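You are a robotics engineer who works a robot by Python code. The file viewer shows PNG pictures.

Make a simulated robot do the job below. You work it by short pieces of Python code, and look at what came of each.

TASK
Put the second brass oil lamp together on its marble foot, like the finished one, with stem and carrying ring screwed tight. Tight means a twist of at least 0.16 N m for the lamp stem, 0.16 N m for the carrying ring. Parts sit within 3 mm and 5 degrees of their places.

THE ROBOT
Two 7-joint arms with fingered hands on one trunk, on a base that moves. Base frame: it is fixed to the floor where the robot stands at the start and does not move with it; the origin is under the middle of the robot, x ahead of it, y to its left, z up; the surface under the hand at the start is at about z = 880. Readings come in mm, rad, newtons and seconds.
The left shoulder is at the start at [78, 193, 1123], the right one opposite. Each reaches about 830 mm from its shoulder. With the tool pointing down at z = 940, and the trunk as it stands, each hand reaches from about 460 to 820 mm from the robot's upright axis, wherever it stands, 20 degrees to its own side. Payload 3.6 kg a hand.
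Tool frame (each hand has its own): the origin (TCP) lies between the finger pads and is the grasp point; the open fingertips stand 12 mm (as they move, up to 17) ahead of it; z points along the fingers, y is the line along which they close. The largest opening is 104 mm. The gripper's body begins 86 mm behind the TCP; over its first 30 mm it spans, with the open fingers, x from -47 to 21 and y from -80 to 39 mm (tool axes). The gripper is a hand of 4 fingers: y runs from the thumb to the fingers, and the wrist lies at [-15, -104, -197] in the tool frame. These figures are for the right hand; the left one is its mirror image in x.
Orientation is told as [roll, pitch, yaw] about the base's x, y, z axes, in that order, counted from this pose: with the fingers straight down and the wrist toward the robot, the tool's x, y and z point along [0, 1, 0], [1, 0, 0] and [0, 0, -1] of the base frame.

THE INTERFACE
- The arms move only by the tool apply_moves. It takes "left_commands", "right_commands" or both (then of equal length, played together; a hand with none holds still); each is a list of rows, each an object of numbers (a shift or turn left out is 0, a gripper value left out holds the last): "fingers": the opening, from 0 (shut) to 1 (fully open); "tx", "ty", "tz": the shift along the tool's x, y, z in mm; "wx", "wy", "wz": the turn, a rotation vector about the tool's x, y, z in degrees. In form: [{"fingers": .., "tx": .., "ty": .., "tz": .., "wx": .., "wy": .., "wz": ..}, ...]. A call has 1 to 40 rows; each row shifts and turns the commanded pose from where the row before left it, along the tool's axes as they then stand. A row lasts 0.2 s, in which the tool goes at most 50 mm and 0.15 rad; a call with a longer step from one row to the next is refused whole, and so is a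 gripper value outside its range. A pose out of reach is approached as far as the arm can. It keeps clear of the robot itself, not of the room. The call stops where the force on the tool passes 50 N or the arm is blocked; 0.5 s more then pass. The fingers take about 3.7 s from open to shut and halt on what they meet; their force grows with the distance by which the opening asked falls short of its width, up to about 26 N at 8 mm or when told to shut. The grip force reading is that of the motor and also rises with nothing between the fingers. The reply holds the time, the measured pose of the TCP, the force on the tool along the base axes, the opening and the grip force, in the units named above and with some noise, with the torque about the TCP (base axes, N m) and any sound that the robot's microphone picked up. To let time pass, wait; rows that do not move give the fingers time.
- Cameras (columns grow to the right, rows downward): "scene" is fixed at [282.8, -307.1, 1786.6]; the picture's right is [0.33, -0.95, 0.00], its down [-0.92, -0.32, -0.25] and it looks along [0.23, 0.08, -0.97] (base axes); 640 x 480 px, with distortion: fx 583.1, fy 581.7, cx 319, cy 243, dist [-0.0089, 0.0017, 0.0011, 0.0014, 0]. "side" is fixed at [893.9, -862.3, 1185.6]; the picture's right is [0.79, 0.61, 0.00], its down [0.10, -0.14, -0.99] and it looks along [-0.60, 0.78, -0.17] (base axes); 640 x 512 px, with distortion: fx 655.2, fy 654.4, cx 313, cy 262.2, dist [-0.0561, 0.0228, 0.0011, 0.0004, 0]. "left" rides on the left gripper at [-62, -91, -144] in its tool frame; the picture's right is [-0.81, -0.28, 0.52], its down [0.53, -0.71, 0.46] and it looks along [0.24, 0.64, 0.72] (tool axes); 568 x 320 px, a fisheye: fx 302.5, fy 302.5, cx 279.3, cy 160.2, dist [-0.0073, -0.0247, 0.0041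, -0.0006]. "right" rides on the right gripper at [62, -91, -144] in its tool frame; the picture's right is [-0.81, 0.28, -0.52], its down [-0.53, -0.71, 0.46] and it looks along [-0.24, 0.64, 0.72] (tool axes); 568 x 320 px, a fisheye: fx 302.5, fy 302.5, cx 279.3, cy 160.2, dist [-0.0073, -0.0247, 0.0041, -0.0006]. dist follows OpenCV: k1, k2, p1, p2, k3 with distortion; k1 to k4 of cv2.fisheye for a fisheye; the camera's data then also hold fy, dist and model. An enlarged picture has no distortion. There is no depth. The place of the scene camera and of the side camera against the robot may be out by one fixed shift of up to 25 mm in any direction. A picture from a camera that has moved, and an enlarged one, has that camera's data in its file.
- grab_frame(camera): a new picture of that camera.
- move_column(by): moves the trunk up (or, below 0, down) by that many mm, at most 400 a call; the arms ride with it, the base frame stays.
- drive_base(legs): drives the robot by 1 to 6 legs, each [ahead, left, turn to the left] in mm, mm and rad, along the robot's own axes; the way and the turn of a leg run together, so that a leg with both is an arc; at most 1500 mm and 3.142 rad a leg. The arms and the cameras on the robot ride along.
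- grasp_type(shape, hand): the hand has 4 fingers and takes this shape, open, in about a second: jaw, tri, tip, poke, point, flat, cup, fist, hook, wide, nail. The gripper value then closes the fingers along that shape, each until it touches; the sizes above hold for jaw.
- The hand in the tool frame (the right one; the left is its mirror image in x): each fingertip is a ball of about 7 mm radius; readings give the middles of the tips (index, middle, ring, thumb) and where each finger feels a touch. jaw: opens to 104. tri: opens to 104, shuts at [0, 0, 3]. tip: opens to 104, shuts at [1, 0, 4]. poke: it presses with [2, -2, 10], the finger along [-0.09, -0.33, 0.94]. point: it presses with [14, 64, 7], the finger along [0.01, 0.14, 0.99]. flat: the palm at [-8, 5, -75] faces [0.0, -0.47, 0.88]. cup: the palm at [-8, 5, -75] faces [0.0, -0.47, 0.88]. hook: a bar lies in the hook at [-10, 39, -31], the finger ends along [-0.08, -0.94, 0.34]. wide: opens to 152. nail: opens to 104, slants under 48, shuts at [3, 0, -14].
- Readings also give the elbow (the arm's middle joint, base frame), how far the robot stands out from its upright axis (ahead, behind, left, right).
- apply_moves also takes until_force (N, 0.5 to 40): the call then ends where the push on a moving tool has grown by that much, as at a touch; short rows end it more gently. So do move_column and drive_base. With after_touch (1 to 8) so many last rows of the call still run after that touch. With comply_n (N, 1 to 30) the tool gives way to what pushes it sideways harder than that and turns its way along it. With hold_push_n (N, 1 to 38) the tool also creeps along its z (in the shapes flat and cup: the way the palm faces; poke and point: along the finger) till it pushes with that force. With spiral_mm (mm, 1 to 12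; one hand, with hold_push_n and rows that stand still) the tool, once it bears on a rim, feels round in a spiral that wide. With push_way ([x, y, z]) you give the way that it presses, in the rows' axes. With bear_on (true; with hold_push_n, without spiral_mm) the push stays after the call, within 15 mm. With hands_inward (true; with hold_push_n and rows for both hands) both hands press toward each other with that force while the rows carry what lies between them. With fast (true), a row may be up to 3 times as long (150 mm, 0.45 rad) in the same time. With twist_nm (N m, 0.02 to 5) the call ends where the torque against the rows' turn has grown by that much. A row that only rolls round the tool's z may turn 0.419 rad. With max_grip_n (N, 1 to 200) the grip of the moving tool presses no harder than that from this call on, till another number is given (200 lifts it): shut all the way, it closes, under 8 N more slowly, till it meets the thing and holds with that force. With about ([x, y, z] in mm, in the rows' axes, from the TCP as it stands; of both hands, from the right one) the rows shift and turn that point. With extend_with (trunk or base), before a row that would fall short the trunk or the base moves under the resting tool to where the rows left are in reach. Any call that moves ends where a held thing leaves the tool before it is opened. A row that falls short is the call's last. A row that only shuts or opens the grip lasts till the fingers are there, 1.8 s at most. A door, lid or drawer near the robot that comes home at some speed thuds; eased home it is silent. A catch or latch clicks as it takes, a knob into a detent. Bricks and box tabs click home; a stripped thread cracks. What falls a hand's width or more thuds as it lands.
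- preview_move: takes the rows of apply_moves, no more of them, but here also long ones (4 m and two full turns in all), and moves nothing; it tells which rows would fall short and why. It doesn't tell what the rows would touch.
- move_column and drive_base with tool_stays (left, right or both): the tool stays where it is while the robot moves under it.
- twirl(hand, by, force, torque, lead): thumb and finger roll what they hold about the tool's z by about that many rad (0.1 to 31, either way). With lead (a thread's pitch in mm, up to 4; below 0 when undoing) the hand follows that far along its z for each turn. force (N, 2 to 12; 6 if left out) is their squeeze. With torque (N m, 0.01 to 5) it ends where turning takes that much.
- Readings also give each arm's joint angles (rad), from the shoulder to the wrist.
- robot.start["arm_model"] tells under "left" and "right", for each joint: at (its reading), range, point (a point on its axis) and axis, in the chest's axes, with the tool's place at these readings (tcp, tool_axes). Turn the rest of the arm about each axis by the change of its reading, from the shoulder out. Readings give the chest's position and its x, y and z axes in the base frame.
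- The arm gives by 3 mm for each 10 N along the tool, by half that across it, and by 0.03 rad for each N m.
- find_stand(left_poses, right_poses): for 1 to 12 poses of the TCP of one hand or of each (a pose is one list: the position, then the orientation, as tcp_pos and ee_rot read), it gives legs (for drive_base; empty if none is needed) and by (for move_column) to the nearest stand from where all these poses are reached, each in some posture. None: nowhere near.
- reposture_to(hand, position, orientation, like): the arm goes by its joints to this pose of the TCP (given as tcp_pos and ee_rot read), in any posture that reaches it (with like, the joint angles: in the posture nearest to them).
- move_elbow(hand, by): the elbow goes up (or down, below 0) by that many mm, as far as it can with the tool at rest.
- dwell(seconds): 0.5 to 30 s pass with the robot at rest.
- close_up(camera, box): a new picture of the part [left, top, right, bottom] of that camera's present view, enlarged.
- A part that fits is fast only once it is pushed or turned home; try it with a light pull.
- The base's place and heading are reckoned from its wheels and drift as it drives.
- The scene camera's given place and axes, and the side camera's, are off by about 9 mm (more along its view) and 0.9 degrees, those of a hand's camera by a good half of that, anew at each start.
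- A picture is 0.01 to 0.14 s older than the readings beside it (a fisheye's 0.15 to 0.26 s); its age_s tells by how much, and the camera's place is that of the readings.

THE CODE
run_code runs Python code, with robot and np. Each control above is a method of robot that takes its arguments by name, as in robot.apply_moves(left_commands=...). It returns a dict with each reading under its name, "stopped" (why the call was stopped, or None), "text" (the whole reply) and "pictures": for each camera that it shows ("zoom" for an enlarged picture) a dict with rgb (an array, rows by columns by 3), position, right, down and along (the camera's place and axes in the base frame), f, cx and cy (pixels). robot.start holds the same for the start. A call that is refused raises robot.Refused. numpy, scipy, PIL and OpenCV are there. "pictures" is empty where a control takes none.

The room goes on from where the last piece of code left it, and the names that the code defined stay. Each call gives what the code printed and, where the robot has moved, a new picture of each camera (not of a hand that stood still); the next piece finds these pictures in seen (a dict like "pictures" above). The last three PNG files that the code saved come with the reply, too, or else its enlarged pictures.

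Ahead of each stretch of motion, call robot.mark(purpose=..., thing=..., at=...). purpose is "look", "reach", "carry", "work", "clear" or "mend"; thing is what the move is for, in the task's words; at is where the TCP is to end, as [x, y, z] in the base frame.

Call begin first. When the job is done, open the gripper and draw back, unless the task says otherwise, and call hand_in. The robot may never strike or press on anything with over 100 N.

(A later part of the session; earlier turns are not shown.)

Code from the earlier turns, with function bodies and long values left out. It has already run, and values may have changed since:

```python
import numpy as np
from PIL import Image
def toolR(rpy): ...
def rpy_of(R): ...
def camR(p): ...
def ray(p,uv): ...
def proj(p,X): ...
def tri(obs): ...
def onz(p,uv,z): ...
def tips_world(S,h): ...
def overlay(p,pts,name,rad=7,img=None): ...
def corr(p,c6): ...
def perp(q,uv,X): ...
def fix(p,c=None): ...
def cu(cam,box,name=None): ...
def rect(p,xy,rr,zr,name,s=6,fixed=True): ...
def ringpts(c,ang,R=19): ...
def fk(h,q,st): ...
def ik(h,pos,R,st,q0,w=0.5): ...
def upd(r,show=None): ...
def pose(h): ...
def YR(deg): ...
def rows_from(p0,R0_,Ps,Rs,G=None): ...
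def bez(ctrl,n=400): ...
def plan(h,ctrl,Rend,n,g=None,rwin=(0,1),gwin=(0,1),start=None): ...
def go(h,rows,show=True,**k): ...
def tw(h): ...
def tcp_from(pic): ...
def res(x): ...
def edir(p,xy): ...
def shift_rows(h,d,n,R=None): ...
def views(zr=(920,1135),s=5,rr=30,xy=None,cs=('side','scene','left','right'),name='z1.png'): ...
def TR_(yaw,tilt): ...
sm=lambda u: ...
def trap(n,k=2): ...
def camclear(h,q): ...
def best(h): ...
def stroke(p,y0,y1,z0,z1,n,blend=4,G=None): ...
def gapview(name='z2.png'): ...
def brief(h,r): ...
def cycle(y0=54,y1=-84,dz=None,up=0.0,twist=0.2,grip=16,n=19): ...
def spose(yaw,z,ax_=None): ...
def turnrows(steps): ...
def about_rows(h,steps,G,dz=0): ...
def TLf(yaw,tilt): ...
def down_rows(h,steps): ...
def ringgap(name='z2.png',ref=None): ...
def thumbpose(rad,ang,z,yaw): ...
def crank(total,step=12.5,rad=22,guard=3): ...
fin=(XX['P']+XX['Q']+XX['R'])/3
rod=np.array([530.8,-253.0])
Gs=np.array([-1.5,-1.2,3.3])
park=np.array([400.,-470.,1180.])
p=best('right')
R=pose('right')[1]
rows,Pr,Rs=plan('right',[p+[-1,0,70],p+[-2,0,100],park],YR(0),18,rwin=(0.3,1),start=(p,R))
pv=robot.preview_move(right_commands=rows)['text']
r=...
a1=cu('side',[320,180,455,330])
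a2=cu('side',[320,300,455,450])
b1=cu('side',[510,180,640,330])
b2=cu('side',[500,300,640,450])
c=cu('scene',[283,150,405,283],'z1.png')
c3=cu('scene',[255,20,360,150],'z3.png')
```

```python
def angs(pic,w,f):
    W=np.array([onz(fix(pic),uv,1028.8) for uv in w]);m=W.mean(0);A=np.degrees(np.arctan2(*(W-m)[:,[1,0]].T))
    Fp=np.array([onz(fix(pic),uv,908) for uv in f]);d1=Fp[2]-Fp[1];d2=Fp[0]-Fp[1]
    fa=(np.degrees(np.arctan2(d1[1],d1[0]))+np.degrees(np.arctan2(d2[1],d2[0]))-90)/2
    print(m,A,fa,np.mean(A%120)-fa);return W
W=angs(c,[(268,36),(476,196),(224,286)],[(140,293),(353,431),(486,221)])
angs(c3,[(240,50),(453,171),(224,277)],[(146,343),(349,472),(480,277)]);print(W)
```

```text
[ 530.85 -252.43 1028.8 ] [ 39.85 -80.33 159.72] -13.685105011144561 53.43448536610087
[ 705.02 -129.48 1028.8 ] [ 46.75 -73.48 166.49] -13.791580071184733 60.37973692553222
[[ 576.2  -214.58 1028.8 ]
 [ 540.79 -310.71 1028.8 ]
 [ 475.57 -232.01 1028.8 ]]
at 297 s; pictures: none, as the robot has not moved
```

```python
cen=np.array([530.7,-252.8]);TH=np.array([0.2,-40,3.]);R6=TR_(13,30)
def nudgepose(az,off):
    a_=np.radians(az);er=np.array([np.cos(a_),np.sin(a_)]);et=np.array([-er[1],er[0]])
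    return np.array([*(cen+50*er+off*et),1022.5])-R6@TH
pre=nudgepose(-80.3,-19);endp=nudgepose(-73.4,-10)
p=best('right');R=pose('right')[1]
rows,Pr,Rs=plan('right',[[555,-420,1100],pre+[5,-30,20],pre],R6,15,rwin=(0,0.65),start=(p,R));print(Pr.round())
print(np.array([R_.T@(np.array([531,-277,1130])-P_) for P_,R_ in zip(Pr,Rs)]).round()[-6:])
pv=robot.preview_move(right_commands=rows)['text'];print(pv)
robot.mark(purpose='mend',thing='oil bowl of the lamp',at=[float(v) for v in endp])
if pv.startswith('every'): r=go('right',rows);print(best('right'),pre,endp)
a=cu('side',[310,240,450,350],'z2.png');b=cu('right',[205,130,345,300],'z1.png')
```

```text
[[ 403. -469. 1178.]
 [ 413. -466. 1173.]
 [ 427. -461. 1165.]
 [ 446. -454. 1155.]
 [ 468. -446. 1143.]
 [ 491. -435. 1130.]
 [ 514. -423. 1115.]
 [ 537. -408. 1099.]
 [ 554. -389. 1083.]
 [ 561. -366. 1068.]
 [ 562. -344. 1054.]
 [ 562. -325. 1042.]
 [ 561. -310. 1033.]
 [ 560. -301. 1027.]
 [ 560. -298. 1025.]]
[[112.  -9.  -7.]
 [100. -15. -30.]
 [ 90. -20. -49.]
 [ 83. -22. -64.]
 [ 78. -23. -74.]
 [ 76. -23. -78.]]
every row is in reach
right fingertips at the last pose, as now bent (base frame): [[596.0, -283.0, 1023.0], [599.0, -297.0, 1015.0], [603.0, -313.0, 1010.0], [520.0, -306.0, 1021.0]]
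time_s: 300.2
right_tcp_pos: [559.0, -299.4, 1023.7]
right_ee_rot: [0.52, 0.001, 0.231]
right_ft_force: [-0.6, -0.1, -0.7]
right_moment: [0.01, 0.01, 0.02]
right_gripper_width: 66.3
right_gripper_force: 0.0
right_shape: jaw
right_fingertips: [[6.5, 40.1, 4.1], [-11.5, 38.5, 4.0], [-27.0, 39.0, -0.2], [0.2, -40.0, 3.0]]
right_joint angles: [-0.377, 1.948, 0.899, 1.524, 2.327, -0.88, -0.01]
right_elbow: [196.4, -472.3, 1192.7]
right joints allow a turn about the tool's z of: [2.269, -1.396]
chest position: [60.9, 0.3, 1136.8]
chest axes: [[0.856, 0.0, -0.517], [0.0, 1.0, 0.0], [0.517, 0.0, 0.856]]
[ 559.32 -298.97 1023.36] [ 559.75 -297.92 1025.  ] [ 574.75 -296.21 1025.  ]
at 300 s; pictures: scene, right, side, z2.png, z1.png
```

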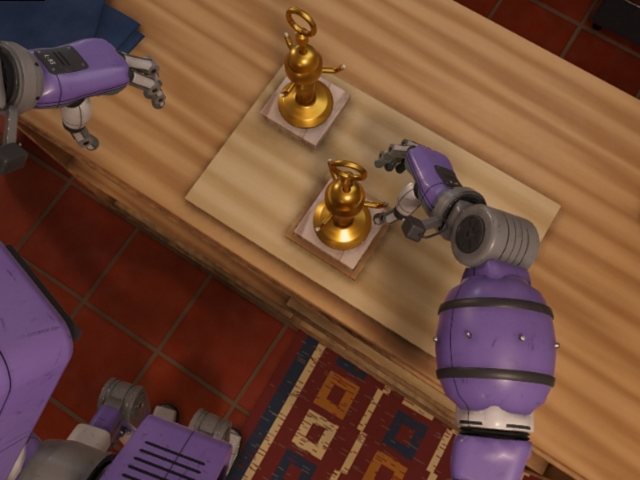

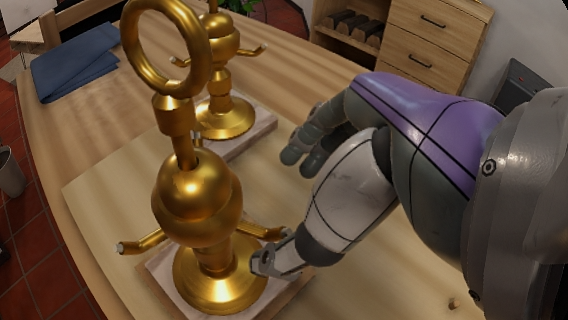

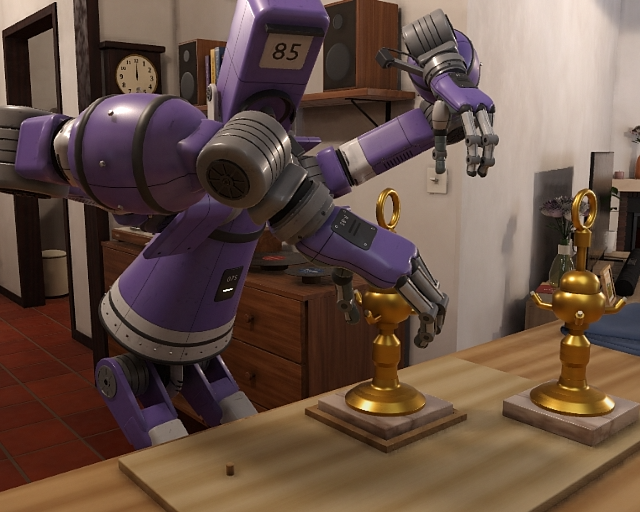

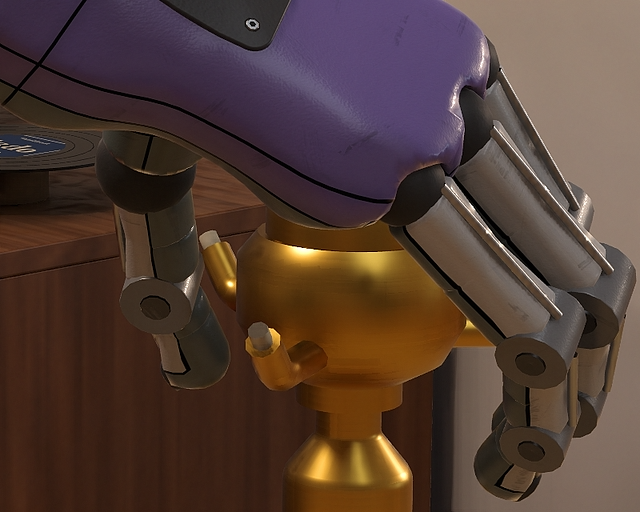

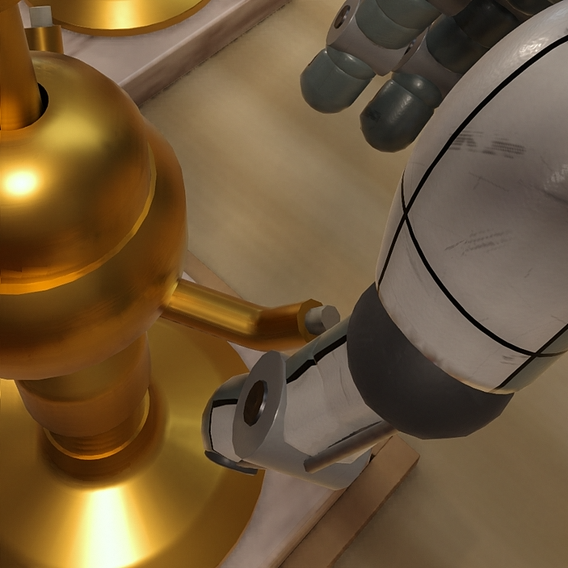

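```python
r=go('right',shift_rows('right',[14.2,2.6,0.5],8),False,until_force=3.5);brief('right',r)
c=cu('scene',[283,150,405,283],'z1.png');a=cu('side',[310,240,450,350],'z2.png')
```

```text
301.9 [573.3, -295.2, 1023.4] 13.2 F [-0.3, 0.2, -0.1] M [0.01, 0.01, -0.01] w 66.3 0.0 None []
at 302 s; pictures: scene, right, side, z1.png, z2.png
```

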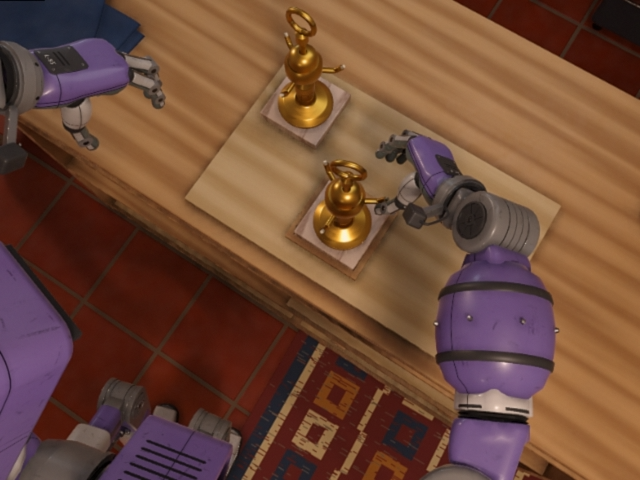

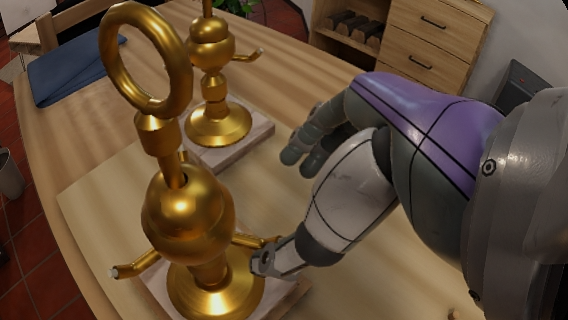

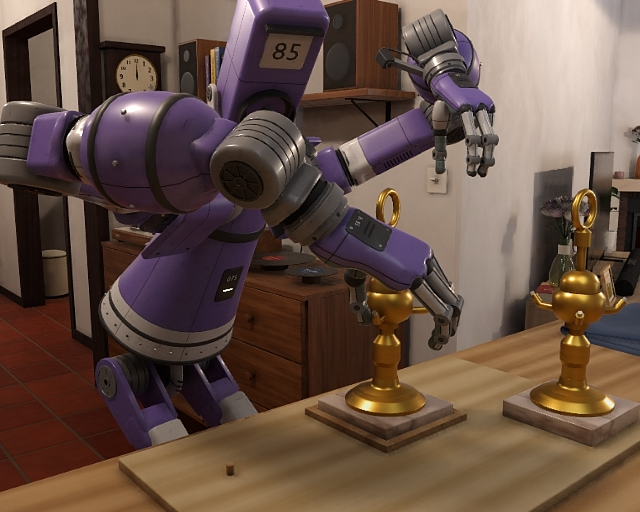

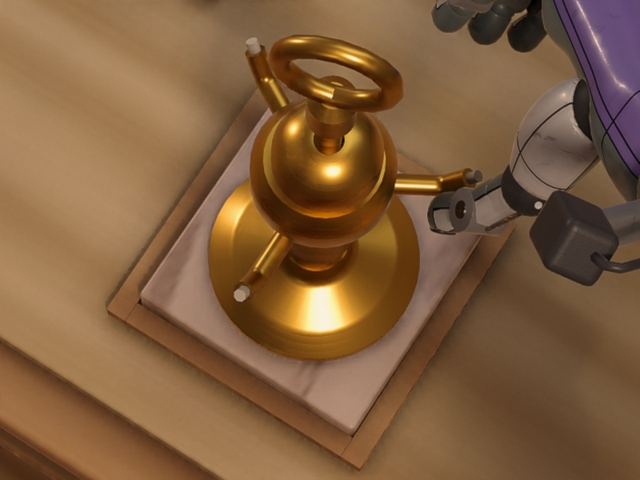

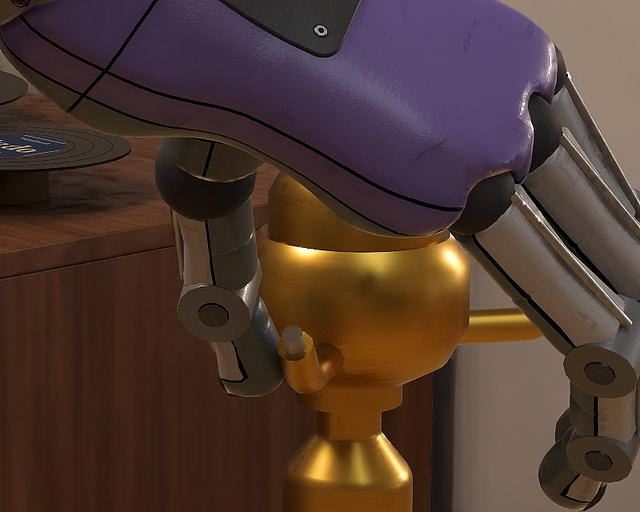

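```python
angs(c,[(252,42),(478,176),(241,295)],[(140,293),(353,431),(486,221)])
p=best('right');R=pose('right')[1];park=np.array([480.,-480.,1130.])
rows,Pr,Rs=plan('right',[p+[-9,-8,7],p+[-10,-75,45],park],TR_(5,10),13,rwin=(0.4,1),start=(p,R));print(Pr.round())
robot.mark(purpose='clear',thing='second brass oil lamp',at=[float(v) for v in park])
r=go('right',rows,False);brief('right',r)
a=cu('side',[295,175,640,460],'z1.png');c=cu('scene',[283,150,405,283],'z2.png')
a1=cu('side',[320,180,455,330]);a2=cu('side',[320,300,455,450]);b1=cu('side',[510,180,640,330]);b2=cu('side',[500,300,640,450])
Image.fromarray(np.hstack([np.vstack([rect(u,xy,62,(1010,1158),None,4),rect(v,xy,62,(885,1010),None,4)]) for u,v,xy in ((a1,a2,rod),(b1,b2,fin))])).save('z3.png')
```

```text
[ 531.61 -252.58 1028.8 ] [ 46.97 -73.18 166.86] -13.685105011144561 60.566690409480756
[[ 571. -298. 1025.]
 [ 567. -307. 1031.]
 [ 564. -321. 1040.]
 [ 563. -340. 1050.]
 [ 557. -360. 1062.]
 [ 547. -382. 1074.]
 [ 535. -403. 1086.]
 [ 521. -423. 1097.]
 [ 509. -441. 1108.]
 [ 497. -457. 1117.]
 [ 488. -469. 1124.]
 [ 482. -477. 1128.]
 [ 480. -480. 1130.]]
304.8 [479.5, -480.6, 1131.3] 4.8 F [0.6, 0.1, -0.4] M [0.0, 0.03, -0.01] w 66.3 0.1 None []
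at 305 s; pictures: scene, right, side, z1.png, z2.png, z3.png
```

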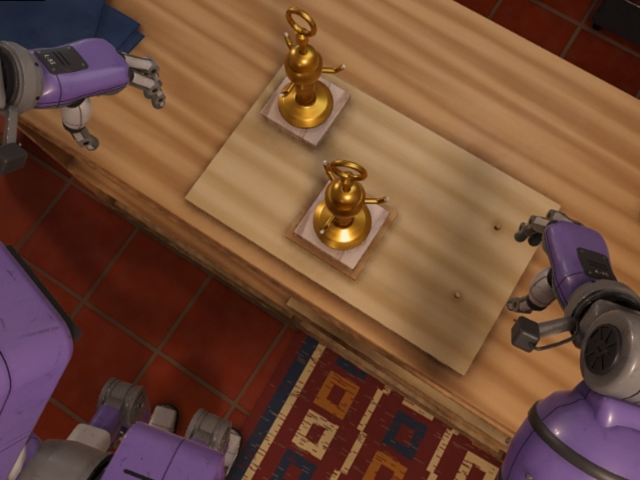

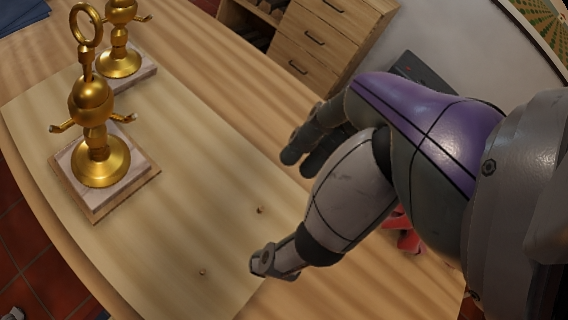

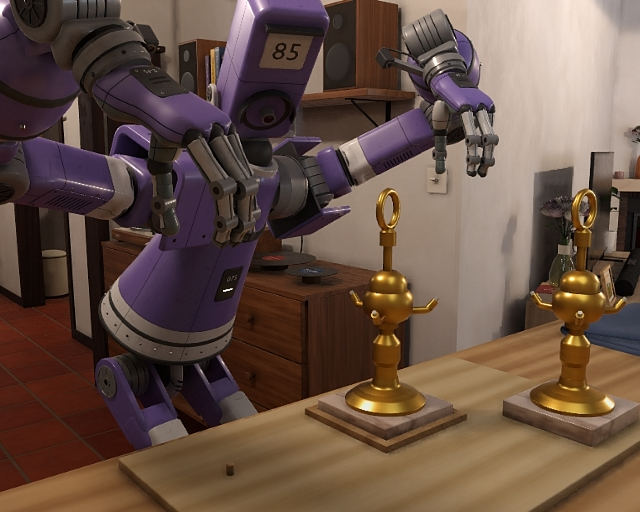

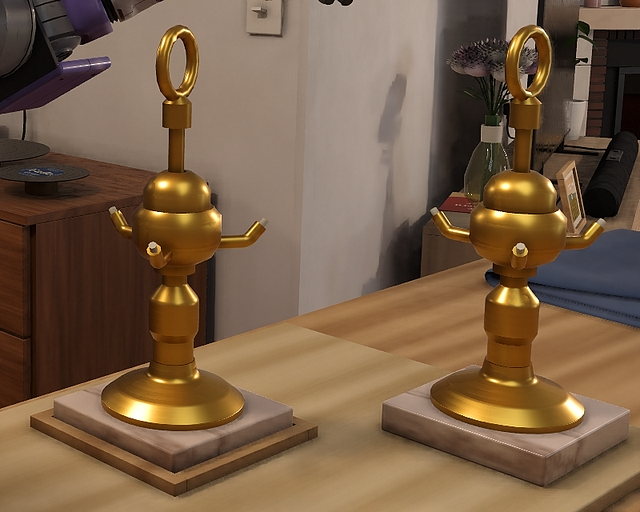

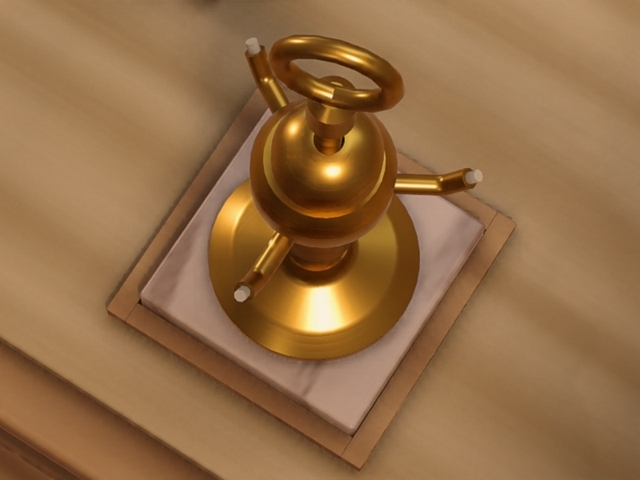

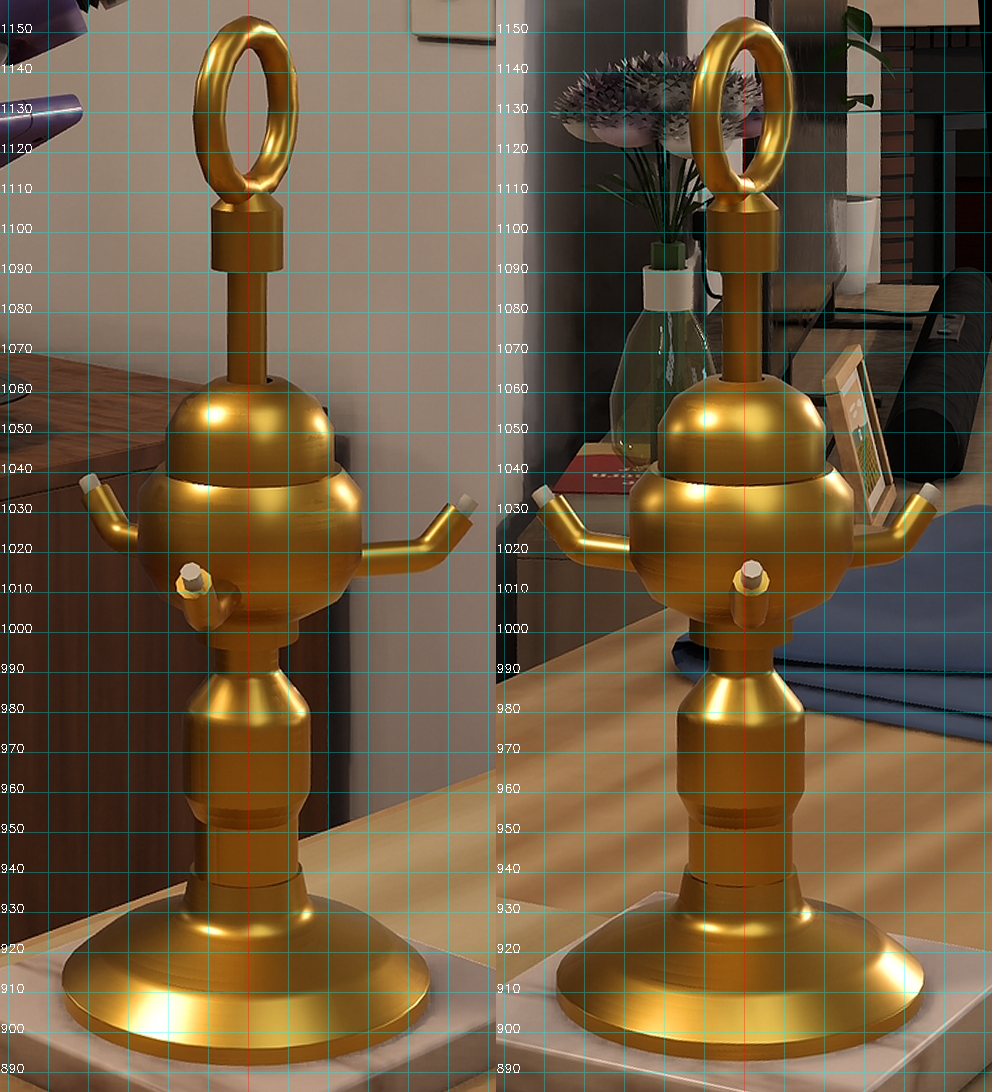

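Request:
hand_in()

```text
Handed in.
```

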